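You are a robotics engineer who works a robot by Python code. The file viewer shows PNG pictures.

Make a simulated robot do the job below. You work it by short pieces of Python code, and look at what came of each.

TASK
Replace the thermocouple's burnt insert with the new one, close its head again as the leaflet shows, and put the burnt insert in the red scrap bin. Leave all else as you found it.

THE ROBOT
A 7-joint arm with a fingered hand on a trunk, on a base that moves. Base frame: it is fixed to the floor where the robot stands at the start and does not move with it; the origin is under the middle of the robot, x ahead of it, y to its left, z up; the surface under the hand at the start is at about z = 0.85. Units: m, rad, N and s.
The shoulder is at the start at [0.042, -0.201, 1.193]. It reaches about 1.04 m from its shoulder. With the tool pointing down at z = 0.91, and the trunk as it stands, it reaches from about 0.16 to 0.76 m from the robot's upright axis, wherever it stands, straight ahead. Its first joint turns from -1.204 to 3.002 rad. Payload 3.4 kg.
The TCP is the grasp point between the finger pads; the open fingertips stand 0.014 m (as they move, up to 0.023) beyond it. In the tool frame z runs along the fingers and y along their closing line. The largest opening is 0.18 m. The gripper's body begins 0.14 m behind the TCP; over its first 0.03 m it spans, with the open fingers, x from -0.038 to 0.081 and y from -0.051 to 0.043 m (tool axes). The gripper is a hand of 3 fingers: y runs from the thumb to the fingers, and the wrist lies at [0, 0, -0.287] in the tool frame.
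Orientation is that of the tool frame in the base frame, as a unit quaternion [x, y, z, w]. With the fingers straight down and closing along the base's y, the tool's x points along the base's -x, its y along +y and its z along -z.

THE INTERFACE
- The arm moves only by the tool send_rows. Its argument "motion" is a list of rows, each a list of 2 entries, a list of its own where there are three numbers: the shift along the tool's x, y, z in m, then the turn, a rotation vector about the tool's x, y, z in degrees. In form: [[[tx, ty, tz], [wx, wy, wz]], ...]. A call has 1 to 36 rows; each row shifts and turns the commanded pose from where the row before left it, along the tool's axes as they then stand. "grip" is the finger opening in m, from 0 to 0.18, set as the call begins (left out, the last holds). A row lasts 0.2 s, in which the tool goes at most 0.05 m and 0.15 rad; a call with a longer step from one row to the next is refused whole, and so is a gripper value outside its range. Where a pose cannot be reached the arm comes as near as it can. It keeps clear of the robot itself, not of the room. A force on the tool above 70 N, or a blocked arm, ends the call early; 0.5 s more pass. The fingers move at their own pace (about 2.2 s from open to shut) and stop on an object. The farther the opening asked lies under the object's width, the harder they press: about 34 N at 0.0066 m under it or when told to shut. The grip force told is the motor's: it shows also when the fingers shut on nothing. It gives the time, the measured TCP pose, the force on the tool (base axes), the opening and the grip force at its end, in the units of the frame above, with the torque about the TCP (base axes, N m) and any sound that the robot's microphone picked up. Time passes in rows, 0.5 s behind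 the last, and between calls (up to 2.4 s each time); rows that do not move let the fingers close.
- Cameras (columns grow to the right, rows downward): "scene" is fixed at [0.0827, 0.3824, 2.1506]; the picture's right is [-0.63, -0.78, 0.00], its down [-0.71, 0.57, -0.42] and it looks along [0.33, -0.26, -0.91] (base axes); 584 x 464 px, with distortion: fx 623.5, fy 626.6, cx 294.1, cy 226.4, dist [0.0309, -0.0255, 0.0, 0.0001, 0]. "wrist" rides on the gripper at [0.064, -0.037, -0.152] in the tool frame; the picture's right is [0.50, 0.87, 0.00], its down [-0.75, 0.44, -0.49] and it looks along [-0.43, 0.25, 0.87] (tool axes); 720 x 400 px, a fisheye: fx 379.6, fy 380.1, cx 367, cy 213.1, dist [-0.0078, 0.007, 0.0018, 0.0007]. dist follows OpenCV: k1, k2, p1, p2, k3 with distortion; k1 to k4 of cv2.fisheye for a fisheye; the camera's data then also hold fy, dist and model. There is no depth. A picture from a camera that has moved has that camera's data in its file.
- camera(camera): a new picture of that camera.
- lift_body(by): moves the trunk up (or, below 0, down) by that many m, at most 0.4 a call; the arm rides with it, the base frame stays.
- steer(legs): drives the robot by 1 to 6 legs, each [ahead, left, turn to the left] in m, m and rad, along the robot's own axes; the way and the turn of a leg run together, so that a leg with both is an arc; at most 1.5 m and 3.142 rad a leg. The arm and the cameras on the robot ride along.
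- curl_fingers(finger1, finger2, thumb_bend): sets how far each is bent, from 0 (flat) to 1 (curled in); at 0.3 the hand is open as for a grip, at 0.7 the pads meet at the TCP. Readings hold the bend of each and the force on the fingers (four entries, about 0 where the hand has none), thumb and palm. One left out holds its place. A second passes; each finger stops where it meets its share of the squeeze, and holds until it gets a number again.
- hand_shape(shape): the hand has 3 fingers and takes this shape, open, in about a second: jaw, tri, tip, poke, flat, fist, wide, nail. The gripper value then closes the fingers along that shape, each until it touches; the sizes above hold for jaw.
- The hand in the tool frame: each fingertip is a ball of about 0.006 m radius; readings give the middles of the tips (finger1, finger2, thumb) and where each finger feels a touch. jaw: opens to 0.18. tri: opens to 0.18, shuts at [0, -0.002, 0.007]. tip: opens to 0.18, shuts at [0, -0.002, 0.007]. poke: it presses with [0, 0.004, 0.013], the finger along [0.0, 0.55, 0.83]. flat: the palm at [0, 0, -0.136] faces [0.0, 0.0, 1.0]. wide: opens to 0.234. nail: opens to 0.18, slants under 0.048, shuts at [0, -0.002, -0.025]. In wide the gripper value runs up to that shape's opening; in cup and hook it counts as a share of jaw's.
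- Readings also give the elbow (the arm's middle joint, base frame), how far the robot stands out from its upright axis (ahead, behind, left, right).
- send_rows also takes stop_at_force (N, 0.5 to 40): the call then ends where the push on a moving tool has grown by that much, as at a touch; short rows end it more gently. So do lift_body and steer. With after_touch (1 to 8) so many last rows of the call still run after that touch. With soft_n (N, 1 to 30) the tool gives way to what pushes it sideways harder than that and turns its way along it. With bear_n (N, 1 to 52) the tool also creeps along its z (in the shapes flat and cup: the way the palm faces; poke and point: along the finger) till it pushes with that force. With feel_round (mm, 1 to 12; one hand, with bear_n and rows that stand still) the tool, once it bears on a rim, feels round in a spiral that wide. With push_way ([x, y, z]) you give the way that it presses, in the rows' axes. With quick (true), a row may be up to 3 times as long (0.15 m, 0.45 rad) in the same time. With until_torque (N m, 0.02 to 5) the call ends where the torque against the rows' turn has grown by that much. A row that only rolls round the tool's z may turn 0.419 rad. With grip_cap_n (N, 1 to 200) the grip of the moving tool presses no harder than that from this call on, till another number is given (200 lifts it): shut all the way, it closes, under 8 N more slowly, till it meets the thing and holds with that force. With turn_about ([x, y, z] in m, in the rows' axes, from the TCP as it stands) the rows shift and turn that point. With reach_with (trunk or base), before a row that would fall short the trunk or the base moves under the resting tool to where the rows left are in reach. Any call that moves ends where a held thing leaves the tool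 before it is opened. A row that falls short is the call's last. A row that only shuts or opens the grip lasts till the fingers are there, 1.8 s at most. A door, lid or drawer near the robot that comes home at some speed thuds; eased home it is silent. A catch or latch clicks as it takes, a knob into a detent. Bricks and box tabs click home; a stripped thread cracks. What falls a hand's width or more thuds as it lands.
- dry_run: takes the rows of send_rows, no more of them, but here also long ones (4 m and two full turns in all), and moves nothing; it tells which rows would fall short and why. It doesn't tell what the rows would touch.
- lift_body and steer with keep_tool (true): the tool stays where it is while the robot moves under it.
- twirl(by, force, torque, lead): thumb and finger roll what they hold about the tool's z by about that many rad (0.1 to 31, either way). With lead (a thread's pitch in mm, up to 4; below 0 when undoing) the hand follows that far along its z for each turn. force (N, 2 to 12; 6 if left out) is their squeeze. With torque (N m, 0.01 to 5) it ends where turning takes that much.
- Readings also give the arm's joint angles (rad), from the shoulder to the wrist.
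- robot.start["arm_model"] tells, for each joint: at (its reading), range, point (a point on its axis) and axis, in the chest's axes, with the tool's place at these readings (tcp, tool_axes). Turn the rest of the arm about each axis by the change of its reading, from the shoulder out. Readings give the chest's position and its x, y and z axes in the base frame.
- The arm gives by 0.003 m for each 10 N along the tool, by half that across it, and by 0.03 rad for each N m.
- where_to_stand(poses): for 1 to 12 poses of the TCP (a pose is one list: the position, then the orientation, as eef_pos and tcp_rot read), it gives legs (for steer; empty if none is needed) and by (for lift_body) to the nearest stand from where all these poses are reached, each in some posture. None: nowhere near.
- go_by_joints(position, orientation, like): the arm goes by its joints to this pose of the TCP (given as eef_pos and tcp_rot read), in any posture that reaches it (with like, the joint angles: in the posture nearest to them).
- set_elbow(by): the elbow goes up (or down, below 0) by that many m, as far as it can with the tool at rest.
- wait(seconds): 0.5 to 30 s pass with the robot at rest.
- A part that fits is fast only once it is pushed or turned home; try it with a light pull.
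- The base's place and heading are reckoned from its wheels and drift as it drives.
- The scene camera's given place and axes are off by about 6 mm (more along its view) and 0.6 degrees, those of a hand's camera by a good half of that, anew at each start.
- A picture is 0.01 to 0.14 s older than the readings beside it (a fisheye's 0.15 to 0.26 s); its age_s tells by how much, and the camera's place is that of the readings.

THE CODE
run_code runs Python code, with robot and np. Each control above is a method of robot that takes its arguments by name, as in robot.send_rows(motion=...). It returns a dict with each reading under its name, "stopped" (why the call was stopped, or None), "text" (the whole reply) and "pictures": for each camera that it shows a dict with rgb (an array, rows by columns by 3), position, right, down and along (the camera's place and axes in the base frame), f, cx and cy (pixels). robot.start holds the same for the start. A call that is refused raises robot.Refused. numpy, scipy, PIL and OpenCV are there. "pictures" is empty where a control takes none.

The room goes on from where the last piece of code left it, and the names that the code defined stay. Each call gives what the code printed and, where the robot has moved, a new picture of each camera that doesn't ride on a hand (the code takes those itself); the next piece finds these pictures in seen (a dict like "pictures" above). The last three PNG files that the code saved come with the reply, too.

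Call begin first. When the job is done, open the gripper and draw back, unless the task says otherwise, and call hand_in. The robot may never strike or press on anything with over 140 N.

Request:
begin()

```text
The code runs in /workdir/runs/start0.
clock: 0.0
eef_pos: [0.3866, -0.219, 1.1712]
tcp_rot: [0.002, 1.0, 0.001, -0.001]
ft_force: [0.8, 0.0, 0.2]
ft_torque: [-0.04, -0.02, -0.04]
gripper_width: 0.1798
grip_force: 0.1
shape: jaw
bend: [0.3, 0.3, 0.3]
finger forces: [0.0, 0.0, 0.0, 0.1, 0.0, 0.1]
fingertips: [[0.0834, 0.0476, 0.0077], [-0.0828, 0.0481, 0.0065], [0.0, -0.0959, 0.0072]]
joint angles: [-0.056, 2.433, 0.422, 1.953, -0.709, 1.428, 2.142]
elbow: [0.1093, -0.4416, 1.4842]
trunk travel left (down, up): [-0.3, 0.242]
robot x, y, heading: [0.0, -0.0033, 0.005]
stands out: [0.48, 0.255, 0.239, 0.534]
chest position: [0.023, -0.0062, 1.1933]
chest axes: [[0.9973, 0.0003, -0.0741], [0.0, 1.0, 0.0044], [0.0741, -0.0044, 0.9972]]
at 0 s; pictures: scene
```

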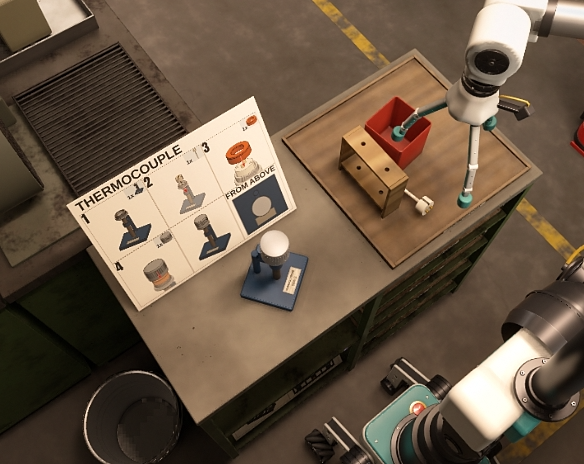

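```python
from PIL import Image
import json
print(robot.start.keys())
print(robot.start['arm_model'])
s=robot.camera(camera='scene')
print(s['text'])
p=s['pictures']['scene']
print({k:v for k,v in p.items() if k!='rgb'})
im=Image.fromarray(p['rgb'])
im.crop((60,80,320,320)).resize((1300,1200),Image.LANCZOS).save('a.png')
im.crop((300,60,540,270)).resize((1200,1050),Image.LANCZOS).save('b.png')
w=robot.camera(camera='wrist')
pw=w['pictures']['wrist']
print({k:v for k,v in pw.items() if k!='rgb'})
Image.fromarray(pw['rgb']).resize((1440,800),Image.LANCZOS).save('c.png')
```

```text
dict_keys(['stopped', 'text', 'clock', 'eef_pos', 'tcp_rot', 'ft_force', 'ft_torque', 'gripper_width', 'grip_force', 'shape', 'bend', 'finger forces', 'fingertips', 'joint angles', 'elbow', 'trunk travel left (down, up)', 'robot x, y, heading', 'stands out', 'chest position', 'chest axes', 'pictures', 'arm_model'])
{'at': [-0.0562, 2.43299, 0.42307, 1.95233, -0.70825, 1.42698, 2.14134], 'range': [[-1.15192, 2.96706], [-0.40143, 2.56563], [-2.56563, 2.56563], [0.03491, 2.51327], [-2.86234, 2.86234], [-2.00713, 2.00713], [-3.00197, 3.00197]], 'point': [[0.0174, -0.1208, 0.001], [0.0174, -0.1957, 0.0013], [0.0221, -0.2704, 0.0892], [0.0629, -0.4348, 0.3011], [0.171, -0.39, 0.3169], [0.3392, -0.2058, 0.2938], [0.3434, -0.2062, 0.2389]], 'axis': [[-0.0003, -1.0, 0.0044], [-0.9985, 0.0006, 0.0542], [0.0409, -0.6475, 0.761], [-0.3775, 0.6951, 0.6118], [0.8434, 0.5309, -0.0829], [-0.5355, 0.8432, -0.0471], [0.0765, -0.0071, -0.997]], 'slides': [False, False, False, False, False, False, False], 'tcp': [0.3611, -0.2079, 0.0074], 'tool_axes': [[-0.9971, 0.0031, -0.0765], [0.0036, 1.0, -0.0069], [0.0765, -0.0071, -0.997]]}
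taken
{'position': array([0.0827, 0.3824, 2.1506]), 'right': array([-0.6266, -0.7793,  0.    ]), 'down': array([-0.7078,  0.5691, -0.4184]), 'along': array([ 0.3261, -0.2622, -0.9082]), 'f': 623.5, 'cx': 294.1, 'cy': 226.4, 'fy': 626.6, 'dist': array([ 0.0309, -0.0255,  0.    ,  0.0001,  0.    ]), 'model': 'radial', 'age_s': 0.072}
{'position': array([ 0.3222, -0.2538,  1.321 ]), 'right': array([-0.4965,  0.8681,  0.001 ]), 'down': array([0.7558, 0.4318, 0.4923]), 'along': array([ 0.427 ,  0.2452, -0.8704]), 'f': 379.6, 'cx': 367.0, 'cy': 213.1, 'fy': 380.1, 'dist': array([-0.0078,  0.007 ,  0.0018,  0.0007]), 'model': 'fisheye', 'age_s': 0.249}
at 0 s; pictures: a.png, b.png, c.png
```

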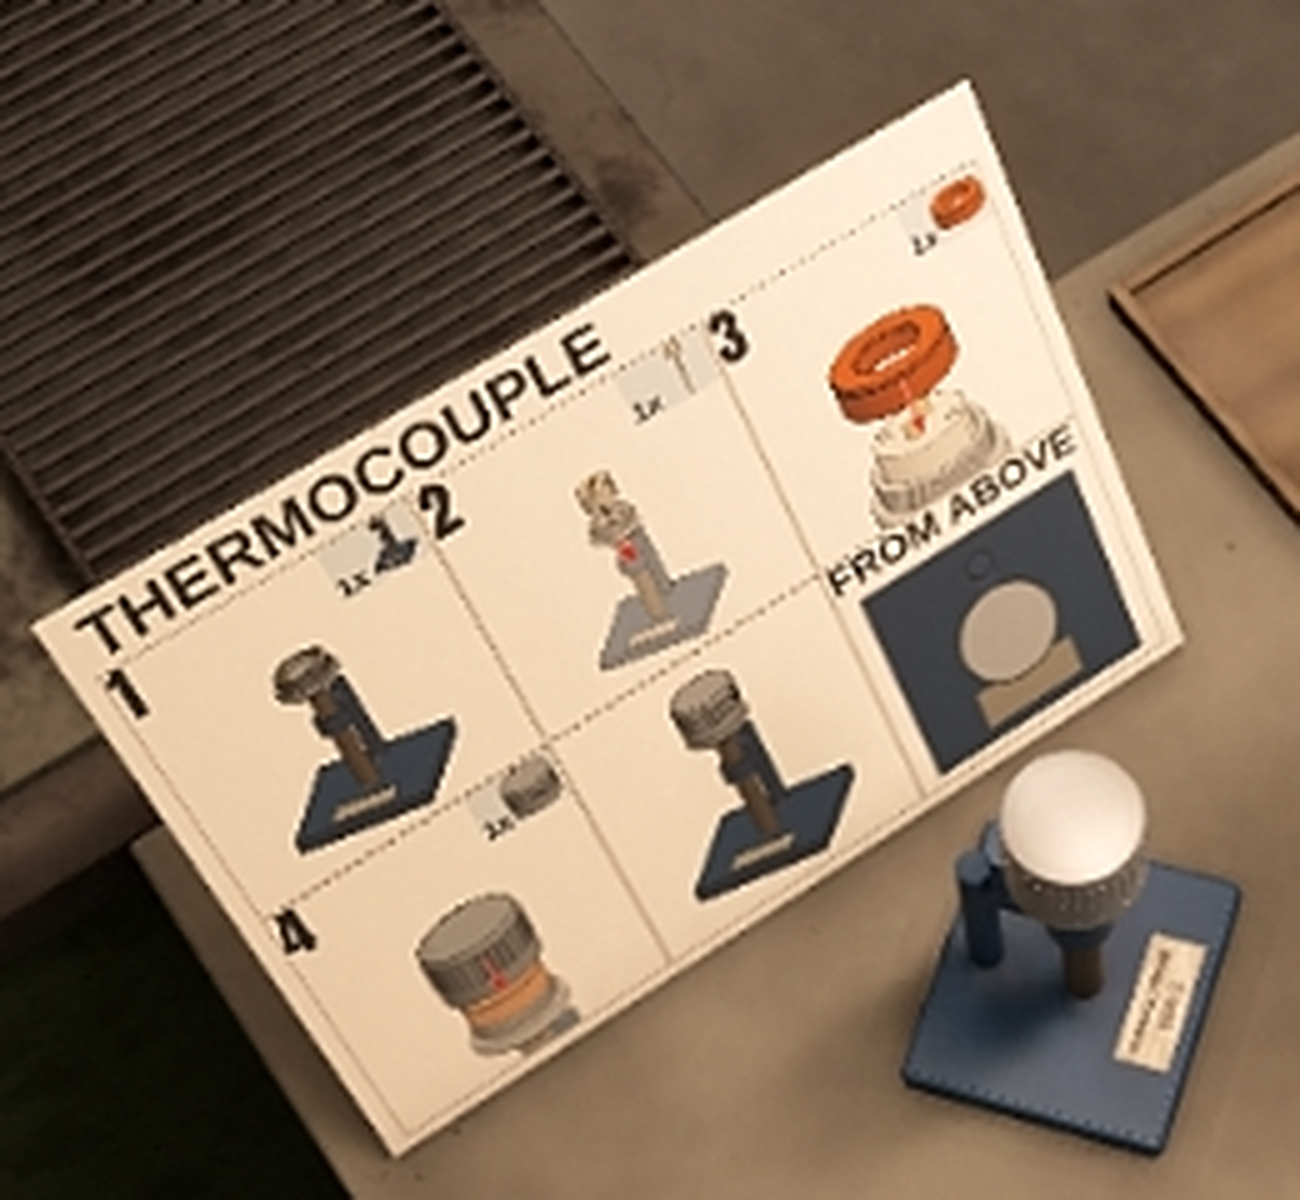

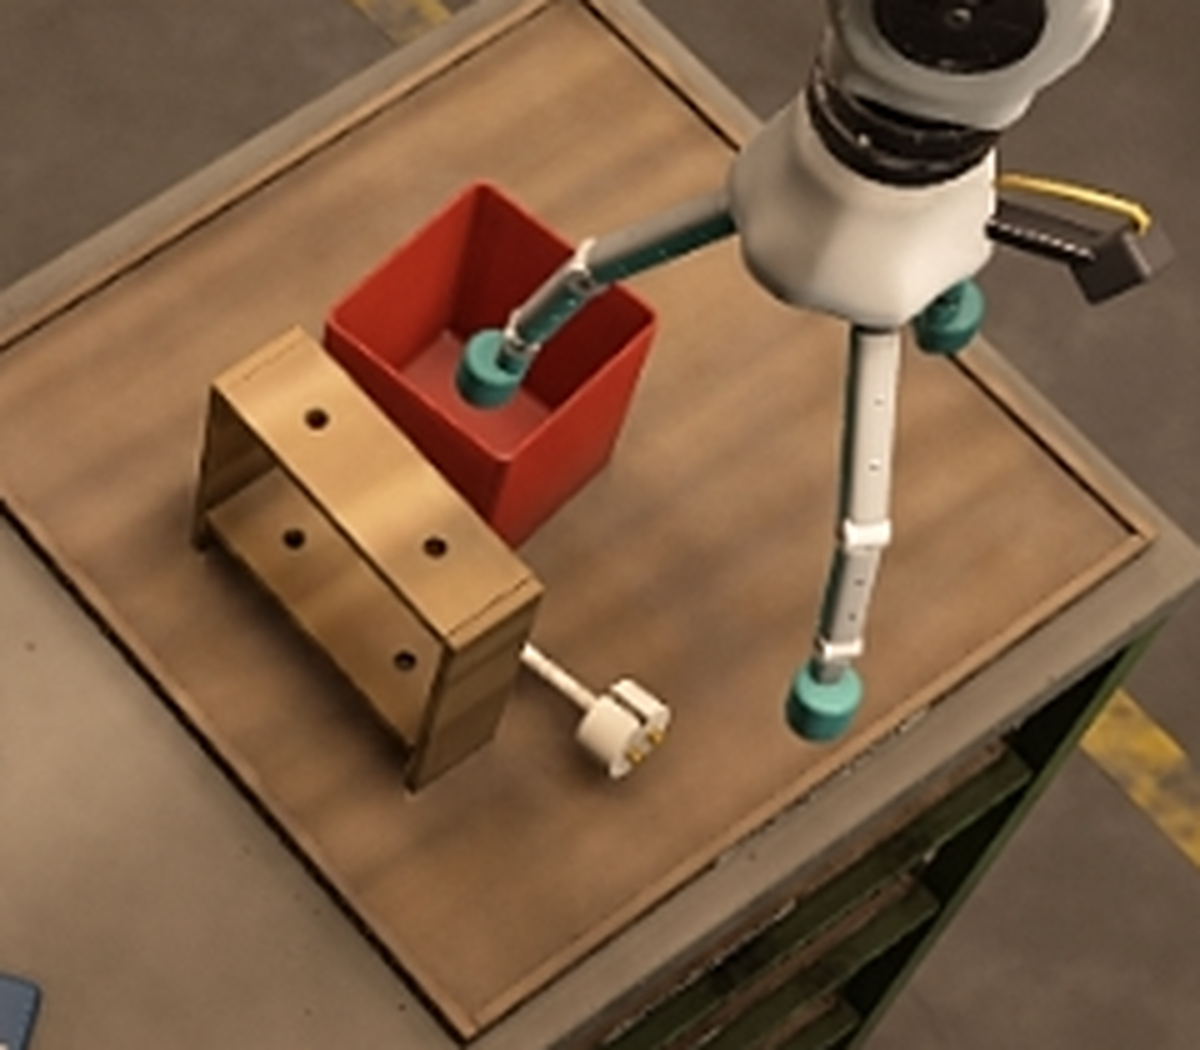

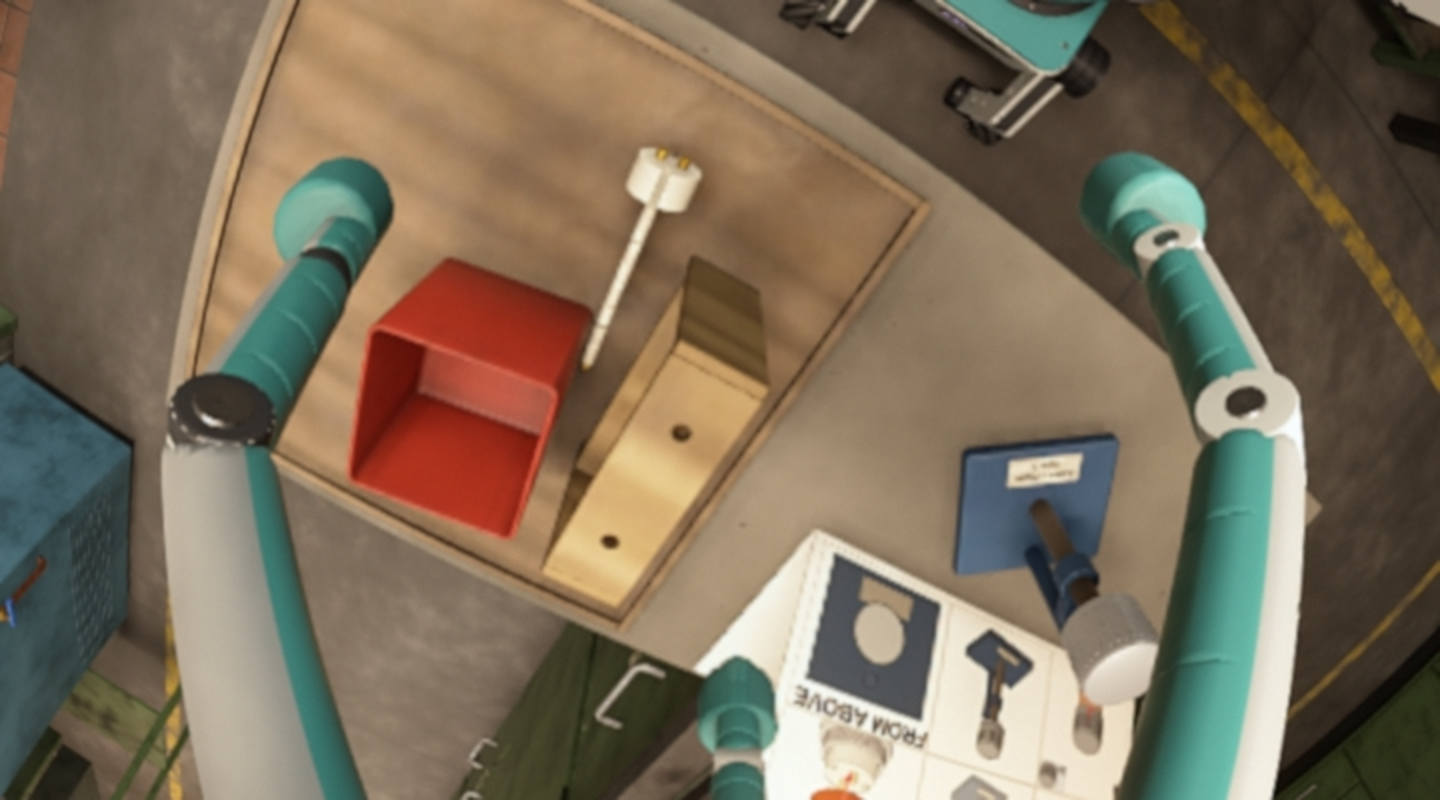

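```python
import cv2, time
from scipy.spatial.transform import Rotation as R
np.set_printoptions(precision=4,suppress=True,linewidth=160)
def Kof(p): return np.array([[p['f'],0,p['cx']],[0,p['fy'],p['cy']],[0,0,1.]])
def Rc(p):
    M=np.array([p['right'],p['down'],p['along']]).T
    U,_,Vt=np.linalg.svd(M); return U@Vt
def ray(p,uv):
    pt=np.array(uv,float).reshape(1,1,2)
    if p['model']=='fisheye': n=cv2.fisheye.undistortPoints(pt,Kof(p),np.array(p['dist'],float))
    else: n=cv2.undistortPoints(pt,Kof(p),np.array(p['dist'],float))
    d=Rc(p)@np.array([n[0,0,0],n[0,0,1],1.]); return np.array(p['position']),d/np.linalg.norm(d)
def onz(p,uv,z):
    o,d=ray(p,uv); return o+d*(z-o[2])/d[2]
def proj(p,P):
    P=np.atleast_2d(np.array(P,float)); X=(P-p['position'])@Rc(p)
    if p['model']=='fisheye': uv,_=cv2.fisheye.projectPoints(X.reshape(-1,1,3),np.zeros(3),np.zeros(3),Kof(p),np.array(p['dist'],float))
    else: uv,_=cv2.projectPoints(X.reshape(-1,1,3),np.zeros(3),np.zeros(3),Kof(p),np.array(p['dist'],float))
    return uv.reshape(-1,2)
def tri(obs):
    A=np.zeros((3,3));b=np.zeros(3)
    for p,uv in obs:
        o,d=ray(p,uv);M=np.eye(3)-np.outer(d,d);A+=M;b+=M@o
    X=np.linalg.solve(A,b)
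    res=[np.linalg.norm(np.cross(ray(p,uv)[1],X-ray(p,uv)[0])) for p,uv in obs]
    return X,np.array(res)
S0=p;W0=pw
def sa(x,y): return (60+x/5-0.4,80+y/5-0.4)
def sb(x,y): return (300+x/5-0.4,60+y/5-0.4)
def wc(x,y): return (x/2-.25,y/2-.25)
print('cap top',tri([(S0,sa(1073,817)),(W0,wc(1122,672))]))
print('hole near',tri([(S0,sb(435,546)),(W0,wc(681,432))]))
print('hole far',tri([(S0,sb(316,418)),(W0,wc(610,541))]))
print('tray corner',tri([(S0,sb(467,1040)),(W0,wc(930,205))]))
print('insert head',tri([(S0,sb(625,728)),(W0,wc(664,180))]))
print('bin corner',tri([(S0,sb(503,462)),(W0,wc(556,391))]))
print('bin corner',tri([(S0,sb(657,317)),(W0,wc(372,330))]))
print('bin corner',tri([(S0,sb(482,182)),(W0,wc(350,478))]))
print('bin corner',tri([(S0,sb(327,322)),(W0,wc(511,535))]))
print('base corner',tri([(S0,sa(1240,885)),(W0,wc(963,450))]))
print('base corner',tri([(S0,sa(1163,1147)),(W0,wc(1116,436))]))
print('leaflet corner',tri([(S0,sa(1184,640)),(W0,wc(817,531))]))
print('tip',onz(W0,wc(587,368),0.86))
for q in [(395,1160),(1184,640)]: print(onz(S0,sa(*q),0.85))
```

```text
cap top (array([0.4836, 0.1131, 1.0427]), array([0.0061, 0.0061]))
hole near (array([ 0.4819, -0.1854,  1.009 ]), array([0.0077, 0.0077]))
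hole far (array([ 0.5576, -0.1873,  1.0121]), array([0.0065, 0.0065]))
tray corner (array([ 0.3406, -0.0978,  0.8574]), array([0.0088, 0.0088]))
insert head (array([ 0.4042, -0.248 ,  0.883 ]), array([0.0106, 0.0106]))
bin corner (array([ 0.5   , -0.2452,  0.9932]), array([0.0083, 0.0083]))
bin corner (array([ 0.5016, -0.3349,  1.0179]), array([0.0079, 0.0079]))
bin corner (array([ 0.6018, -0.3275,  1.0087]), array([0.0044, 0.0044]))
bin corner (array([ 0.5983, -0.2331,  0.994 ]), array([0.006, 0.006]))
base corner (array([0.4764, 0.0314, 0.8586]), array([0.006, 0.006]))
base corner (array([0.4036, 0.1347, 0.8592]), array([0.0061, 0.0061]))
leaflet corner (array([ 0.5859, -0.0255,  0.864 ]), array([0.0073, 0.0073]))
tip [ 0.5583 -0.2335  0.86  ]
[0.6029 0.3944 0.85  ]
[ 0.5837 -0.0273  0.85  ]
at 0 s; pictures: none, as the robot has not moved
```

```python
last={'r':robot.start}
def upd(r):
    last['r']=r; return r
def pose():
    r=last['r']; return np.array(r['eef_pos']),R.from_quat(r['tcp_rot'])
def brief(r):
    P=np.array(r['eef_pos']);Rm=R.from_quat(r['tcp_rot']).as_matrix()
    print('t=%.1f'%r['clock'],'pos',P,'z',Rm[:,2],'y',Rm[:,1],'F',r['ft_force'],'T',r['ft_torque'],'w',r['gripper_width'],'gf',r['grip_force'],'stop',r['stopped'])
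def mkrows(P0,R0,P1,R1,step=0.04,ang=0.13,nmin=1):
    d=np.array(P1)-P0; rv=(R0.inv()*R1).as_rotvec()
    n=int(max(nmin,np.ceil(np.linalg.norm(d)/step),np.ceil(np.linalg.norm(rv)/ang)))
    rows=[];Rk=R0
    for i in range(n):
        rows.append([list(map(float,Rk.inv().apply(d/n))),list(map(float,np.degrees(rv/n)))])
        Rk=Rk*R.from_rotvec(rv/n)
    return rows
def goto(P1,R1=None,step=0.04,ang=0.13,quiet=False,**kw):
    P0,R0=pose()
    if R1 is None:R1=R0
    if P1 is None:P1=P0
    rows=mkrows(P0,R0,P1,R1,step,ang)
    for i in range(0,len(rows),36):
        r=upd(robot.send_rows(motion=rows[i:i+36],**kw))
        if r['stopped']:break
    if not quiet: brief(r)
    return r
def dry(P1,R1,P0=None,R0=None):
    a,b=pose()
    rows=mkrows(a,b,P1,R1,0.1,0.3)
    print(robot.dry_run(motion=rows)['text'])
DOWN=R.from_quat([0,1,0,0])
def down(yaw=0): return R.from_euler('z',yaw,degrees=True)*DOWN
def wpic(name=None,scale=2,rot=False):
    p=robot.camera(camera='wrist')['pictures']['wrist']
    if name:
        im=Image.fromarray(p['rgb']).resize((720*scale,400*scale),Image.LANCZOS)
        if rot: im=im.rotate(180)
        im.save(name)
    return p
def spic():
    return robot.camera(camera='scene')['pictures']['scene']
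def crop(p,box,name,scale=5,rot=False):
    im=Image.fromarray(p['rgb']).crop(box); im=im.resize((im.width*scale,im.height*scale),Image.BICUBIC)
    if rot: im=im.rotate(180)
    im.save(name)
Rl=R.from_euler('y',-15,degrees=True)*down(-30)
print(Rl.as_matrix())
dry([0.50,0.18,1.2],Rl)
```

```text
[[-0.8365  0.483   0.2588]
 [ 0.5     0.866   0.    ]
 [-0.2241  0.1294 -0.9659]]
would fall short: row 3, 4, 5 (row 3: joint 2, 7 at its end (1 is at the shoulder); short by 0.066 m and 0.087 rad; another posture of the arm reaches the last pose; with reach_with the robot looks for a place from which the rows are in reach)
fingertips at the last pose, as now bent (base frame): [[0.455, 0.265, 1.181], [0.593, 0.182, 1.219], [0.454, 0.099, 1.181]]
at 0 s; pictures: scene
```

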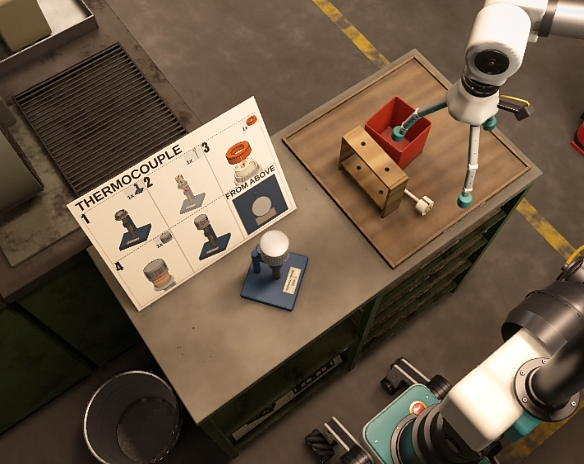

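```python
AM=robot.start['arm_model']
q0=np.array(AM['at']);rng=np.array(AM['range']);AP=np.array(AM['point']);AX=np.array(AM['axis']);AX/=np.linalg.norm(AX,axis=1)[:,None]
def orth(M):
    U,_,Vt=np.linalg.svd(M);return U@Vt
def chest(r=None):
    r=r or last['r']; return np.array(r['chest position']),orth(np.array(r['chest axes']).T)
def fk(q,ch=None):
    cp,cR=ch or chest()
    P=np.array(AM['tcp']);M=orth(np.array(AM['tool_axes']).T)
    pts=[]
    for i in range(6,-1,-1):
        Ri=R.from_rotvec(AX[i]*(q[i]-q0[i])).as_matrix()
        P=AP[i]+Ri@(P-AP[i]);M=Ri@M
        pts=[AP[i]+Ri@(x-AP[i]) for x in pts]; pts=[AP[i]]+pts
    return cp+cR@P,cR@M,np.array([cp+cR@x for x in pts])
print(fk(np.array(robot.start['joint angles'])))
def P7(P,Rr): return list(map(float,P))+list(map(float,Rr.as_quat()))
for yaw in [-60,-30,0,30,60,90,120]:
    print(yaw,robot.where_to_stand(poses=[P7([0.48,0.11,1.02],down(yaw)),P7([0.48,0.11,1.22],down(yaw)),P7([0.42,-0.25,0.88],down(yaw)),P7([0.55,-0.28,1.2],down(yaw))])['text'])
```

```text
(array([ 0.3833, -0.2146,  1.1726]), array([[-1.    ,  0.004 ,  0.001 ],
       [ 0.004 ,  1.    , -0.0042],
       [-0.001 , -0.0042, -1.    ]]), array([[ 0.0404, -0.127 ,  1.1925],
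       [ 0.0404, -0.2019,  1.1924],
       [ 0.0516, -0.277 ,  1.2794],
       [ 0.108 , -0.4423,  1.487 ],
       [ 0.217 , -0.3976,  1.4948],
       [ 0.383 , -0.2133,  1.4599],
       [ 0.3831, -0.2136,  1.4048]]))
-60 legs: []
by: 0.1
-30 legs: []
by: 0.1
0 legs: []
by: 0.1
30 legs: []
by: 0.1
60 legs: []
by: 0.1
90 legs: []
by: 0.1
120 legs: []
by: 0.1
at 0 s; pictures: scene
```

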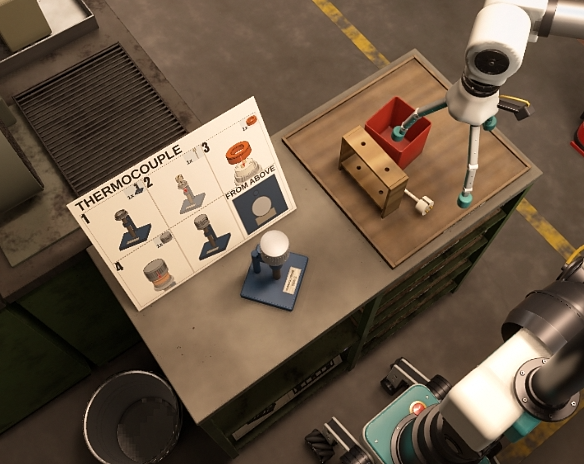

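```python
r=upd(robot.lift_body(by=0.2));print(r['text'])
from scipy.optimize import least_squares
def ik(P,Rr,qi,ch=None,wreg=0.01,margin=0.05):
    M1=Rr.as_matrix()
    def f(q):
        p,M,_=fk(q,ch)
        return np.r_[(p-P)*10,R.from_matrix(M1.T@M).as_rotvec()*3,wreg*(q-qi)]
    lo=rng[:,0]+margin;hi=rng[:,1]-margin
    s=least_squares(f,np.clip(qi,lo+1e-4,hi-1e-4),bounds=(lo,hi))
    e=f(s.x);return s.x,np.linalg.norm(e[:3])/10,np.linalg.norm(e[3:6])/3
for yaw in [-30,0,30,60]:
    print(yaw); dry([0.50,0.18,1.2],R.from_euler('y',-15,degrees=True)*down(yaw))
```

```text
clock: 3.2
eef_pos: [0.3876, -0.2185, 1.37]
tcp_rot: [0.002, 1.0, 0.0, 0.001]
ft_force: [0.4, 0.6, 0.6]
ft_torque: [0.0, 0.02, 0.01]
gripper_width: 0.1798
grip_force: 0.0
shape: jaw
bend: [0.3, 0.3, 0.3]
finger forces: [0.0, 0.0, 0.0, 0.0, 0.0, 0.0]
fingertips: [[0.0834, 0.0476, 0.0077], [-0.0828, 0.0481, 0.0065], [0.0, -0.0959, 0.0072]]
joint angles: [-0.099, 2.569, 0.284, 1.915, -0.602, 1.335, 2.005]
elbow: [0.0822, -0.4056, 1.7181]
trunk travel left (down, up): [-0.5, 0.042]
robot x, y, heading: [0.0, -0.0033, 0.005]
stands out: [0.48, 0.255, 0.239, 0.491]
chest position: [0.0016, -0.0062, 1.392]
chest axes: [[1.0, 0.0, -0.0026], [0.0, 1.0, 0.0042], [0.0026, -0.0042, 1.0]]
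-30
would fall short: row 3, 4, 5 (row 3: joint 2, 7 at its end (1 is at the shoulder); short by 0.064 m and 0.07 rad; another posture of the arm reaches the last pose; with reach_with the robot looks for a place from which the rows are in reach)
fingertips at the last pose, as now bent (base frame): [[0.453, 0.265, 1.183], [0.592, 0.182, 1.22], [0.453, 0.099, 1.183]]
0
would fall short: row 3, 4, 5 (row 3: joint 2 at its end (1 is at the shoulder); short by 0.067 m and 0.035 rad; another posture of the arm reaches the last pose; with reach_with the robot looks for a place from which the rows are in reach)
fingertips at the last pose, as now bent (base frame): [[0.419, 0.23, 1.174], [0.58, 0.23, 1.217], [0.5, 0.086, 1.195]]
30
would fall short: row 3, 4, 5 (row 3: joint 1, 2 at its end (1 is at the shoulder); short by 0.072 m and 0.087 rad; another posture of the arm reaches the last pose; with reach_with the robot looks for a place from which the rows are in reach)
fingertips at the last pose, as now bent (base frame): [[0.407, 0.182, 1.171], [0.546, 0.265, 1.208], [0.546, 0.099, 1.208]]
60
would fall short: row 3, 4, 5 (row 3: joint 2 at its end (1 is at the shoulder); short by 0.079 m and 0.192 rad; another posture of the arm reaches the last pose; with reach_with the robot looks for a place from which the rows are in reach)
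fingertips at the last pose, as now bent (base frame): [[0.419, 0.134, 1.174], [0.499, 0.278, 1.196], [0.58, 0.134, 1.217]]
at 3 s; pictures: scene
```

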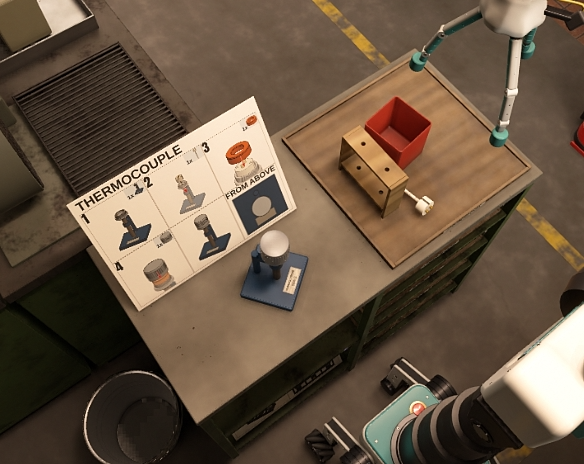

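```python
rs=np.random.RandomState(0)
def search(P,Rr,n=25,ch=None,show=8):
    out=[]
    for i in range(n):
        qi=rs.uniform(rng[:,0],rng[:,1])
        q,e1,e2=ik(np.array(P),Rr,qi,ch,wreg=0.002)
        if e1<0.002 and e2<0.01:
            m=np.minimum(q-rng[:,0],rng[:,1]-q).min()
            out.append((m,q,fk(q,ch)[2][3]))
    out.sort(key=lambda x:-x[0])
    for m,q,e in out[:show]: print('%.2f'%m,np.round(q,2),np.round(e,2))
    return out
t=time.time()
print('tc');o=search([0.48,0.11,1.03],down(0))
print('tray');o=search([0.42,-0.25,0.89],down(0))
print(time.time()-t)
```

```text
tc
0.26 [ 1.87  0.04 -2.2   1.43 -1.13  1.04  2.74] [ 0.39 -0.19  1.49]
0.16 [ 1.12  0.12 -1.14  1.44 -2.08  1.84  2.71] [ 0.37 -0.22  1.24]
0.13 [ 1.09  0.14 -1.26  1.8   1.14 -1.88 -0.06] [ 0.36 -0.23  1.22]
0.05 [ 1.01  0.11 -1.18  1.79  1.06 -1.96 -0.1 ] [ 0.35 -0.21  1.2 ]
0.05 [ 1.01  0.11 -1.18  1.79  1.06 -1.96 -0.1 ] [ 0.35 -0.21  1.2 ]
0.05 [ 1.01  0.11 -1.18  1.79  1.06 -1.96 -0.1 ] [ 0.35 -0.21  1.2 ]
tray
0.64 [ 0.91  1.04 -1.29  1.82 -1.96  1.36  2.35] [ 0.2  -0.52  1.26]
0.56 [ 1.41  1.01 -1.94  1.81 -1.79  1.1   2.44] [ 0.24 -0.51  1.34]
0.40 [ 1.57  0.96 -2.16  1.81 -1.73  1.    2.46] [ 0.26 -0.5   1.37]
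0.34 [ 0.97  1.07 -1.52  2.17  1.05 -1.34 -0.42] [ 0.19 -0.52  1.27]
0.34 [ 1.16  1.07 -1.75  2.17  1.08 -1.25 -0.37] [ 0.21 -0.53  1.3 ]
0.31 [ 1.57  1.   -2.25  2.18  1.14 -1.03 -0.27] [ 0.25 -0.51  1.37]
0.31 [ 0.37  0.87 -0.78  2.15  0.87 -1.69 -0.63] [ 0.14 -0.48  1.15]
0.05 [ 0.16  0.56 -0.43  2.12  0.62 -1.96 -0.9 ] [ 0.1  -0.39  1.07]
9.20969557762146
at 3 s; pictures: none, as the robot has not moved
```

```python
r=upd(robot.steer(legs=[[0,0.2,0]]));print(r['text'])
print('tc');o=search([0.48,0.11,1.03],down(0))
print('tc hi');o=search([0.48,0.11,1.23],down(0))
print('tray');o=search([0.42,-0.25,0.89],down(0))
```

```text
clock: 5.7
eef_pos: [0.3878, -0.0298, 1.3669]
tcp_rot: [0.002, 1.0, 0.006, 0.0]
ft_force: [-0.6, 0.4, 0.5]
ft_torque: [0.0, -0.01, 0.02]
gripper_width: 0.1798
grip_force: 0.1
shape: jaw
bend: [0.3, 0.3, 0.3]
finger forces: [0.0, 0.0, 0.0, 0.1, 0.0, 0.0]
fingertips: [[0.0834, 0.0476, 0.0077], [-0.0828, 0.0481, 0.0065], [0.0, -0.0959, 0.0072]]
joint angles: [-0.101, 2.567, 0.284, 1.913, -0.602, 1.335, 2.004]
elbow: [0.0843, -0.2043, 1.718]
trunk travel left (down, up): [-0.499, 0.044]
robot x, y, heading: [0.0013, 0.2022, 0.0]
stands out: [0.48, 0.273, 0.266, 0.508]
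chest position: [0.002, 0.1839, 1.3923]
chest axes: [[1.0, -0.0012, -0.0029], [0.0012, 0.9999, 0.0139], [0.0029, -0.0139, 0.9999]]
tc
0.41 [ 1.39  0.68 -1.57  2.11  1.38 -1.55 -0.14] [ 0.33 -0.23  1.33]
0.41 [ 1.49  0.67 -1.69  2.11  1.42 -1.47 -0.13] [ 0.34 -0.23  1.36]
0.36 [ 1.81  0.56 -2.1   1.72 -1.42  1.16  2.64] [ 0.35 -0.19  1.45]
0.20 [ 1.08  0.59 -1.1   1.73 -1.95  1.81  2.57] [ 0.32 -0.2   1.24]
0.05 [ 0.92  0.55 -1.04  2.09  1.15 -1.96 -0.26] [ 0.3  -0.19  1.2 ]
0.05 [ 0.92  0.55 -1.04  2.09  1.15 -1.96 -0.26] [ 0.3  -0.19  1.2 ]
0.05 [ 0.93  0.52 -0.88  1.74 -2.1   1.96  2.49] [ 0.31 -0.18  1.2 ]
0.05 [ 0.93  0.52 -0.88  1.74 -2.1   1.96  2.49] [ 0.31 -0.18  1.2 ]
tc hi
0.46 [ 2.13  0.59 -2.01  1.7  -1.14  1.43  2.54] [ 0.31 -0.2   1.55]
0.45 [ 2.    0.65 -1.71  2.06  1.92 -1.53 -0.19] [ 0.32 -0.22  1.52]
0.20 [ 1.68  0.62 -1.4   1.68 -1.46  1.81  2.65] [ 0.35 -0.21  1.43]
0.06 [ 1.52  0.61 -1.15  2.07  1.72 -1.94 -0.09] [ 0.35 -0.21  1.38]
0.05 [ 1.52  0.58 -1.17  1.68 -1.58  1.96  2.66] [ 0.36 -0.2   1.38]
0.05 [ 1.5   0.6  -1.13  2.07  1.72 -1.96 -0.09] [ 0.35 -0.21  1.38]
0.05 [ 2.46  0.39 -2.52  1.74 -0.76  1.11  2.31] [ 0.27 -0.14  1.66]
0.05 [ 1.5   0.6  -1.13  2.07  1.72 -1.96 -0.09] [ 0.35 -0.21  1.38]
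tray
0.88 [ 1.21  1.34 -1.69  1.61 -1.69  1.1   1.88] [ 0.13 -0.38  1.34]
0.52 [ 0.72  1.35 -1.2   1.99  1.2  -1.22 -0.9 ] [ 0.1  -0.38  1.31]
0.52 [ 0.83  1.36 -1.34  1.99  1.21 -1.2  -0.89] [ 0.11 -0.38  1.32]
0.52 [ 1.    1.37 -1.53  1.99  1.23 -1.16 -0.88] [ 0.11 -0.38  1.33]
0.52 [ 1.08  1.37 -1.61  1.99  1.23 -1.14 -0.87] [ 0.11 -0.38  1.33]
0.52 [ 1.36  1.36 -1.93  1.99  1.26 -1.08 -0.85] [ 0.12 -0.38  1.35]
0.52 [ 1.4   1.36 -1.98  1.99  1.26 -1.07 -0.85] [ 0.13 -0.38  1.36]
0.51 [ 0.13  1.14 -0.43  1.98  1.05 -1.5  -1.02] [ 0.07 -0.35  1.22]
at 6 s; pictures: scene
```

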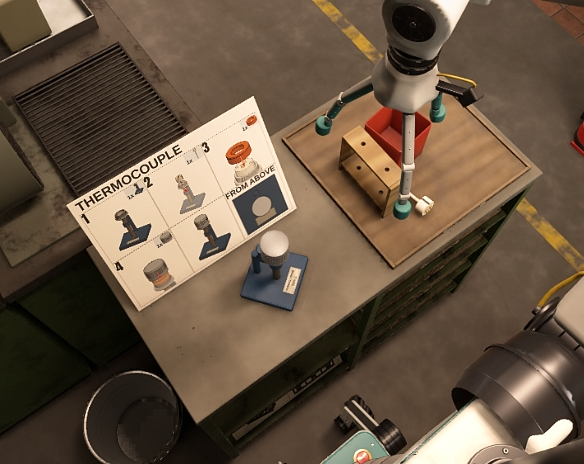

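```python
Rl=R.from_euler('y',-10,degrees=True)*down(-30)
Pl=np.array([0.47,0.10,1.28])
for qi in ([2.0,0.65,-1.7,2.0,1.9,-1.5,-0.2],[2.1,0.6,-2.0,1.7,-1.14,1.43,2.5]):
    print(ik(Pl,Rl,np.array(qi)))
q,_,_=ik(Pl,Rl,np.array([2.1,0.65,-1.8,2.0,1.9,-1.5,-0.2]))
try:
    r=upd(robot.go_by_joints(position=list(Pl),orientation=list(Rl.as_quat()),like=list(map(float,q))));print(r['text'])
except robot.Refused as e: print('ref',e)
W1=wpic('a.png',rot=True)
```

```text
(array([ 2.1452,  0.714 , -1.7145,  2.2082,  1.883 , -1.5012,  0.4097]), np.float64(2.1897975710667555e-06), np.float64(1.0320411400381709e-05))
(array([ 2.6172,  0.4671, -2.4757,  1.8754, -0.8775,  1.0713,  2.952 ]), np.float64(6.145183283323557e-06), np.float64(3.605510068812312e-05))
ref it found no way there; nothing moved
at 6 s; pictures: scene, a.png
```

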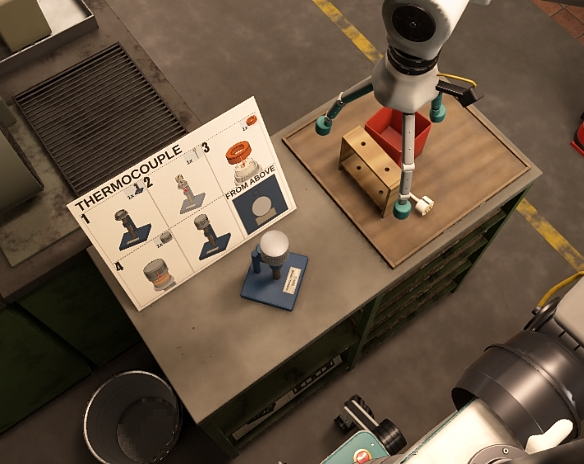

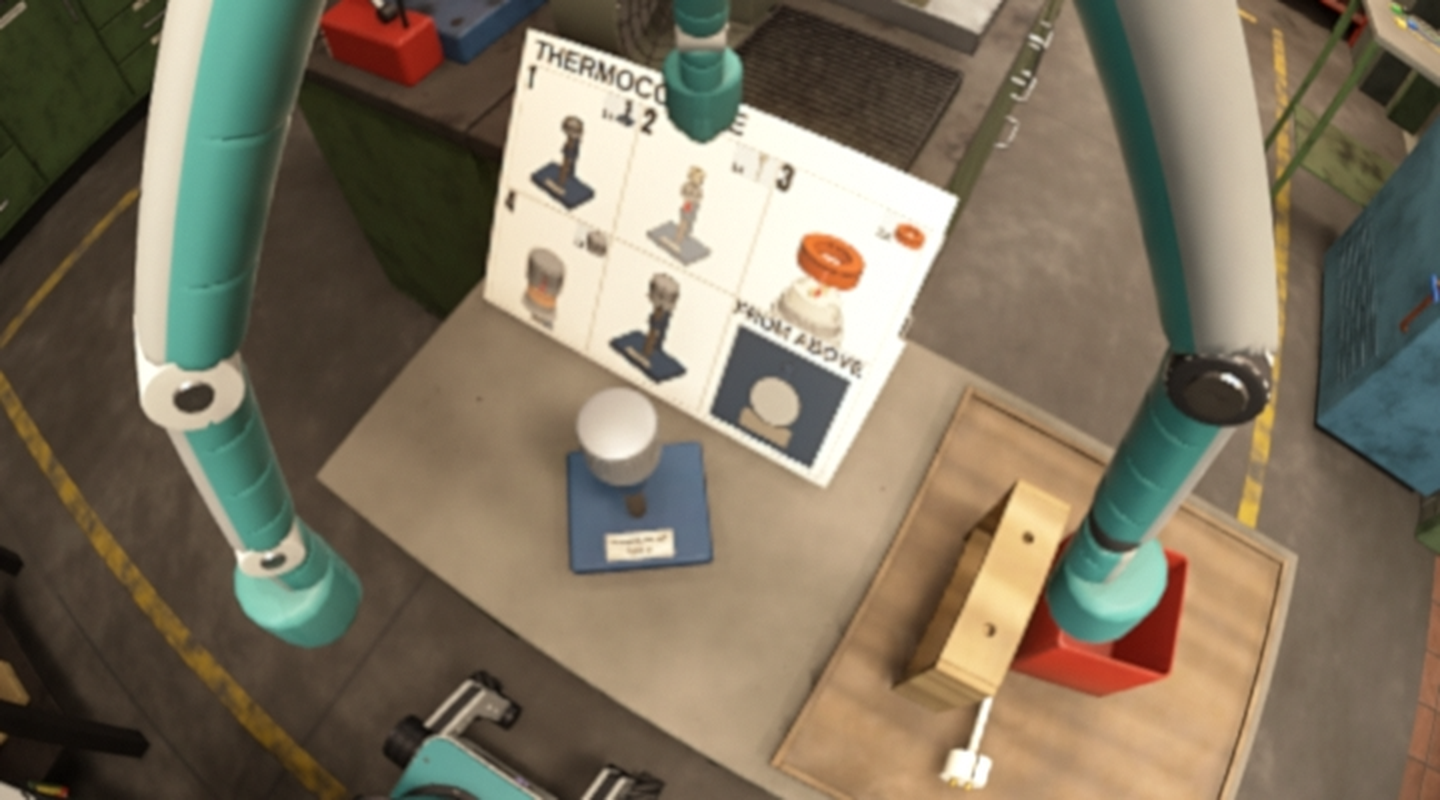

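```python
r=upd(robot.set_elbow(by=-0.2));print(r['text'])
```

```text
clock: 8.2
eef_pos: [0.3868, -0.021, 1.3697]
tcp_rot: [0.002, 1.0, 0.003, 0.003]
ft_force: [0.1, -0.1, 0.5]
ft_torque: [0.01, -0.02, -0.01]
gripper_width: 0.1798
grip_force: 0.1
shape: jaw
bend: [0.3, 0.3, 0.3]
finger forces: [0.1, 0.1, 0.0, 0.0, 0.1, 0.0]
fingertips: [[0.0834, 0.0476, 0.0077], [-0.0828, 0.0481, 0.0065], [0.0, -0.0959, 0.0072]]
joint angles: [-1.023, 2.15, 1.6, 1.848, -1.133, 1.941, 2.52]
elbow: [0.2226, -0.3063, 1.5176]
trunk travel left (down, up): [-0.499, 0.044]
robot x, y, heading: [0.0019, 0.2032, -0.001]
stands out: [0.495, 0.269, 0.266, 0.585]
chest position: [0.0028, 0.1963, 1.3927]
chest axes: [[1.0, -0.0012, -0.0028], [0.0013, 1.0, 0.0038], [0.0028, -0.0038, 1.0]]
at 8 s; pictures: scene
```

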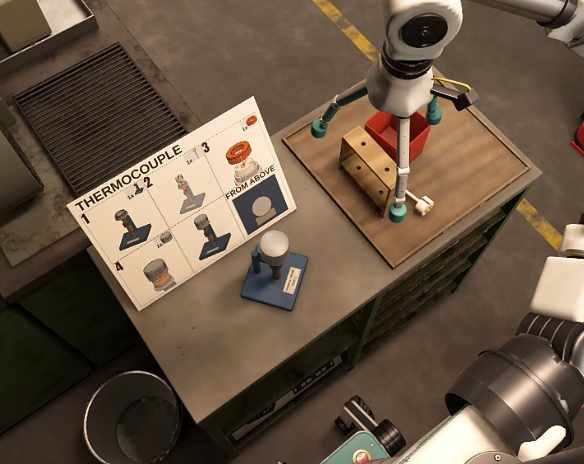

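```python
Pt=np.array([0.36,-0.22,1.33])
qa,e1,e2=ik(Pt,down(0),np.array([1.5,1.3,-1.5,1.6,-1.3,1.6,2.0]));print(qa,e1,e2)
qc=np.array(last['r']['joint angles'])
for s in np.linspace(0,1,9):
    P,M,pts=fk(qc+(qa-qc)*s);print(np.round(P,2),np.round(M[:,2],2),np.round(pts[3],2))
try:
    r=upd(robot.go_by_joints(position=list(Pt),orientation=list(down(0).as_quat()),like=list(map(float,qa))));print(r['text'])
except robot.Refused as e: print('ref',e)
```

```text
[ 2.8202  1.3842 -2.3661  1.7933 -1.2792  1.9571  1.9496] 3.2319596656519154e-05 7.257609794607013e-06
[ 0.38 -0.02  1.37] [ 0.01 -0.   -1.  ] [ 0.22 -0.3   1.52]
[ 0.37 -0.11  1.4 ] [ 0.05 -0.13 -0.99] [ 0.14 -0.33  1.56]
[ 0.34 -0.19  1.4 ] [ 0.06 -0.13 -0.99] [ 0.06 -0.35  1.55]
[ 0.31 -0.24  1.38] [ 0.07 -0.03 -1.  ] [ 0.   -0.37  1.51]
[ 0.31 -0.26  1.34] [ 0.07  0.1  -0.99] [-0.01 -0.38  1.46]
[ 0.32 -0.24  1.31] [ 0.06  0.19 -0.98] [ 0.01 -0.38  1.42]
[ 0.34 -0.21  1.3 ] [ 0.03  0.2  -0.98] [ 0.05 -0.38  1.41]
[ 0.36 -0.2   1.31] [ 0.01  0.13 -0.99] [ 0.07 -0.38  1.43]
[ 0.36 -0.22  1.33] [ 0.  0. -1.] [ 0.07 -0.37  1.47]
clock: 17.5
eef_pos: [0.3597, -0.2211, 1.3295]
tcp_rot: [-0.001, 1.0, 0.002, -0.002]
ft_force: [-0.6, 0.1, -0.5]
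ft_torque: [0.02, -0.01, 0.01]
gripper_width: 0.1798
grip_force: 0.1
shape: jaw
bend: [0.3, 0.3, 0.3]
finger forces: [0.1, 0.0, 0.0, 0.0, 0.0, 0.1]
fingertips: [[0.0834, 0.0476, 0.0077], [-0.0828, 0.0481, 0.0065], [0.0, -0.0959, 0.0072]]
joint angles: [2.599, 1.408, -2.107, 1.81, -1.302, 2.0, 1.983]
elbow: [0.0778, -0.3711, 1.465]
trunk travel left (down, up): [-0.499, 0.044]
robot x, y, heading: [-0.0001, 0.2009, 0.001]
stands out: [0.453, 0.269, 0.265, 0.655]
chest position: [0.0015, 0.1943, 1.3967]
chest axes: [[1.0, -0.0011, -0.0025], [0.0012, 1.0, 0.006], [0.0024, -0.006, 1.0]]
at 18 s; pictures: scene
```

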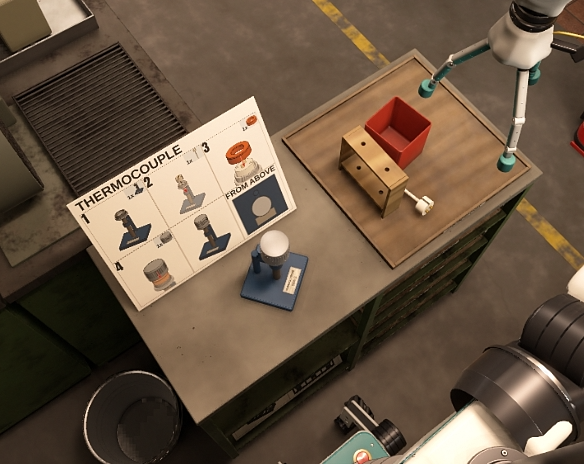

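```python
Rl=R.from_euler('y',-10,degrees=True)*down(0)
Pl=np.array([0.50,0.08,1.17])
dry(Pl,Rl)
r=goto([0.45,0.0,1.25],down(0))
print(r['joint angles'])
W2=wpic('a.png',rot=True)
print(tri([(W2,proj(W2,[0.48,0.11,1.04])[0]),(W1,proj(W1,[0.48,0.11,1.04])[0])]))
```

```text
every row is in reach
fingertips at the last pose, as now bent (base frame): [[0.421, 0.128, 1.148], [0.584, 0.128, 1.177], [0.503, -0.016, 1.163]]
t=19.5 pos [0.4503 0.0002 1.2495] z [ 0.006 -0.004 -1.   ] y [ 0.008  1.    -0.004] F [0.8, 0.4, 0.2] T [-0.02, -0.03, 0.01] w 0.1798 gf 0.1 stop None
[2.283, 0.887, -2.122, 1.852, -1.162, 1.491, 2.402]
(array([0.48, 0.11, 1.04]), array([0., 0.]))
at 20 s; pictures: scene, a.png
```

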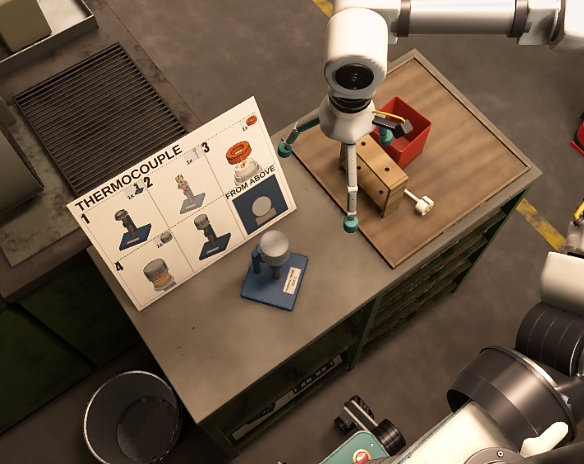

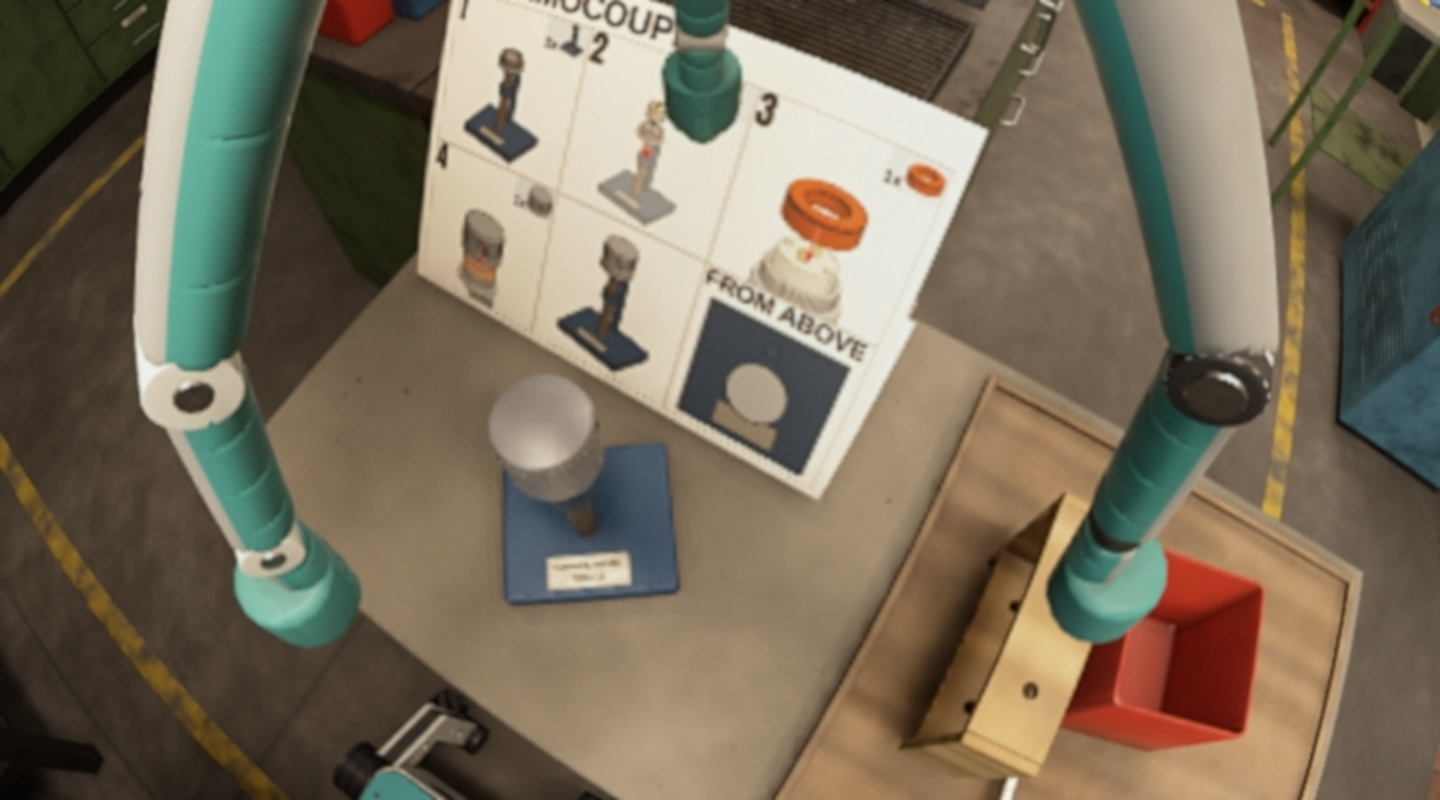

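```python
def wr(x,y,s=2): return (719-(x/s-0.5+0.5/s),399-(y/s-0.5+0.5/s))
print('TR',tri([(W1,wr(957,200)),(W2,wr(988,128)),(S0,sa(968,78))]))
print('BR',tri([(W1,wr(824,487)),(W2,wr(818,499)),(S0,sa(1184,640))]))
print('BL',tri([(W1,wr(484,296)),(W2,wr(417,273)),(S0,sa(395,1160))]))
print('TL',tri([(W1,wr(528,30)),(S0,sa(30,627))]))
print('cap',tri([(W1,wr(617,423)),(W2,wr(543,422))]),tri([(W0,wc(1122,672)),(W2,wr(543,422))]))
print('basecorner',tri([(W0,wc(963,450)),(W2,wr(677,591))]),tri([(W0,wc(1116,436)),(W2,wr(507,601))]))
print('hole',tri([(W0,wc(681,432)),(W2,wr(1030,690))]))
```

```text
TR (array([ 0.7247, -0.0305,  1.1338]), array([0.011 , 0.009 , 0.0045]))
BR (array([ 0.5913, -0.025 ,  0.8619]), array([0.0084, 0.011 , 0.0114]))
BL (array([0.6093, 0.3933, 0.8577]), array([0.0076, 0.007 , 0.0088]))
TL (array([0.7623, 0.3844, 1.1096]), array([0.0047, 0.0047]))
cap (array([0.4487, 0.0595, 1.1771]), array([0.005, 0.005])) (array([0.496 , 0.1257, 1.0347]), array([0.0006, 0.0006]))
basecorner (array([0.4895, 0.0431, 0.8407]), array([0.0006, 0.0006])) (array([0.4142, 0.1491, 0.8433]), array([0.0015, 0.0015]))
hole (array([ 0.5014, -0.1826,  0.9898]), array([0.0006, 0.0006]))
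at 20 s; pictures: none, as the robot has not moved
```

```python
TIPS=np.array([[0.083,0.048,0.007],[-0.083,0.048,0.007],[0,-0.096,0.007]])
Rl=R.from_euler('y',-22,degrees=True)*down(-15)
Pl=np.array([0.565,0.06,1.14])
print(Pl+Rl.apply(TIPS))
dry(Pl,Rl)
r=goto(Pl,Rl);print(r['joint angles'])
robot.wait(seconds=0.5)
W3=wpic('a.png',rot=True)
```

```text
[[ 0.5048  0.1278  1.1081]
 [ 0.6535  0.0849  1.1682]
 [ 0.5446 -0.0327  1.1242]]
every row is in reach
fingertips at the last pose, as now bent (base frame): [[0.505, 0.129, 1.109], [0.654, 0.086, 1.168], [0.545, -0.032, 1.124]]
t=21.1 pos [0.5643 0.0596 1.1411] z [ 0.3706  0.002  -0.9288] y [0.2342 0.9675 0.0955] F [1.1, 0.2, -0.4] T [0.03, 0.01, -0.02] w 0.1798 gf 0.0 stop None
[2.101, 0.707, -2.18, 1.869, -1.614, 1.051, 2.965]
at 22 s; pictures: scene, a.png
```

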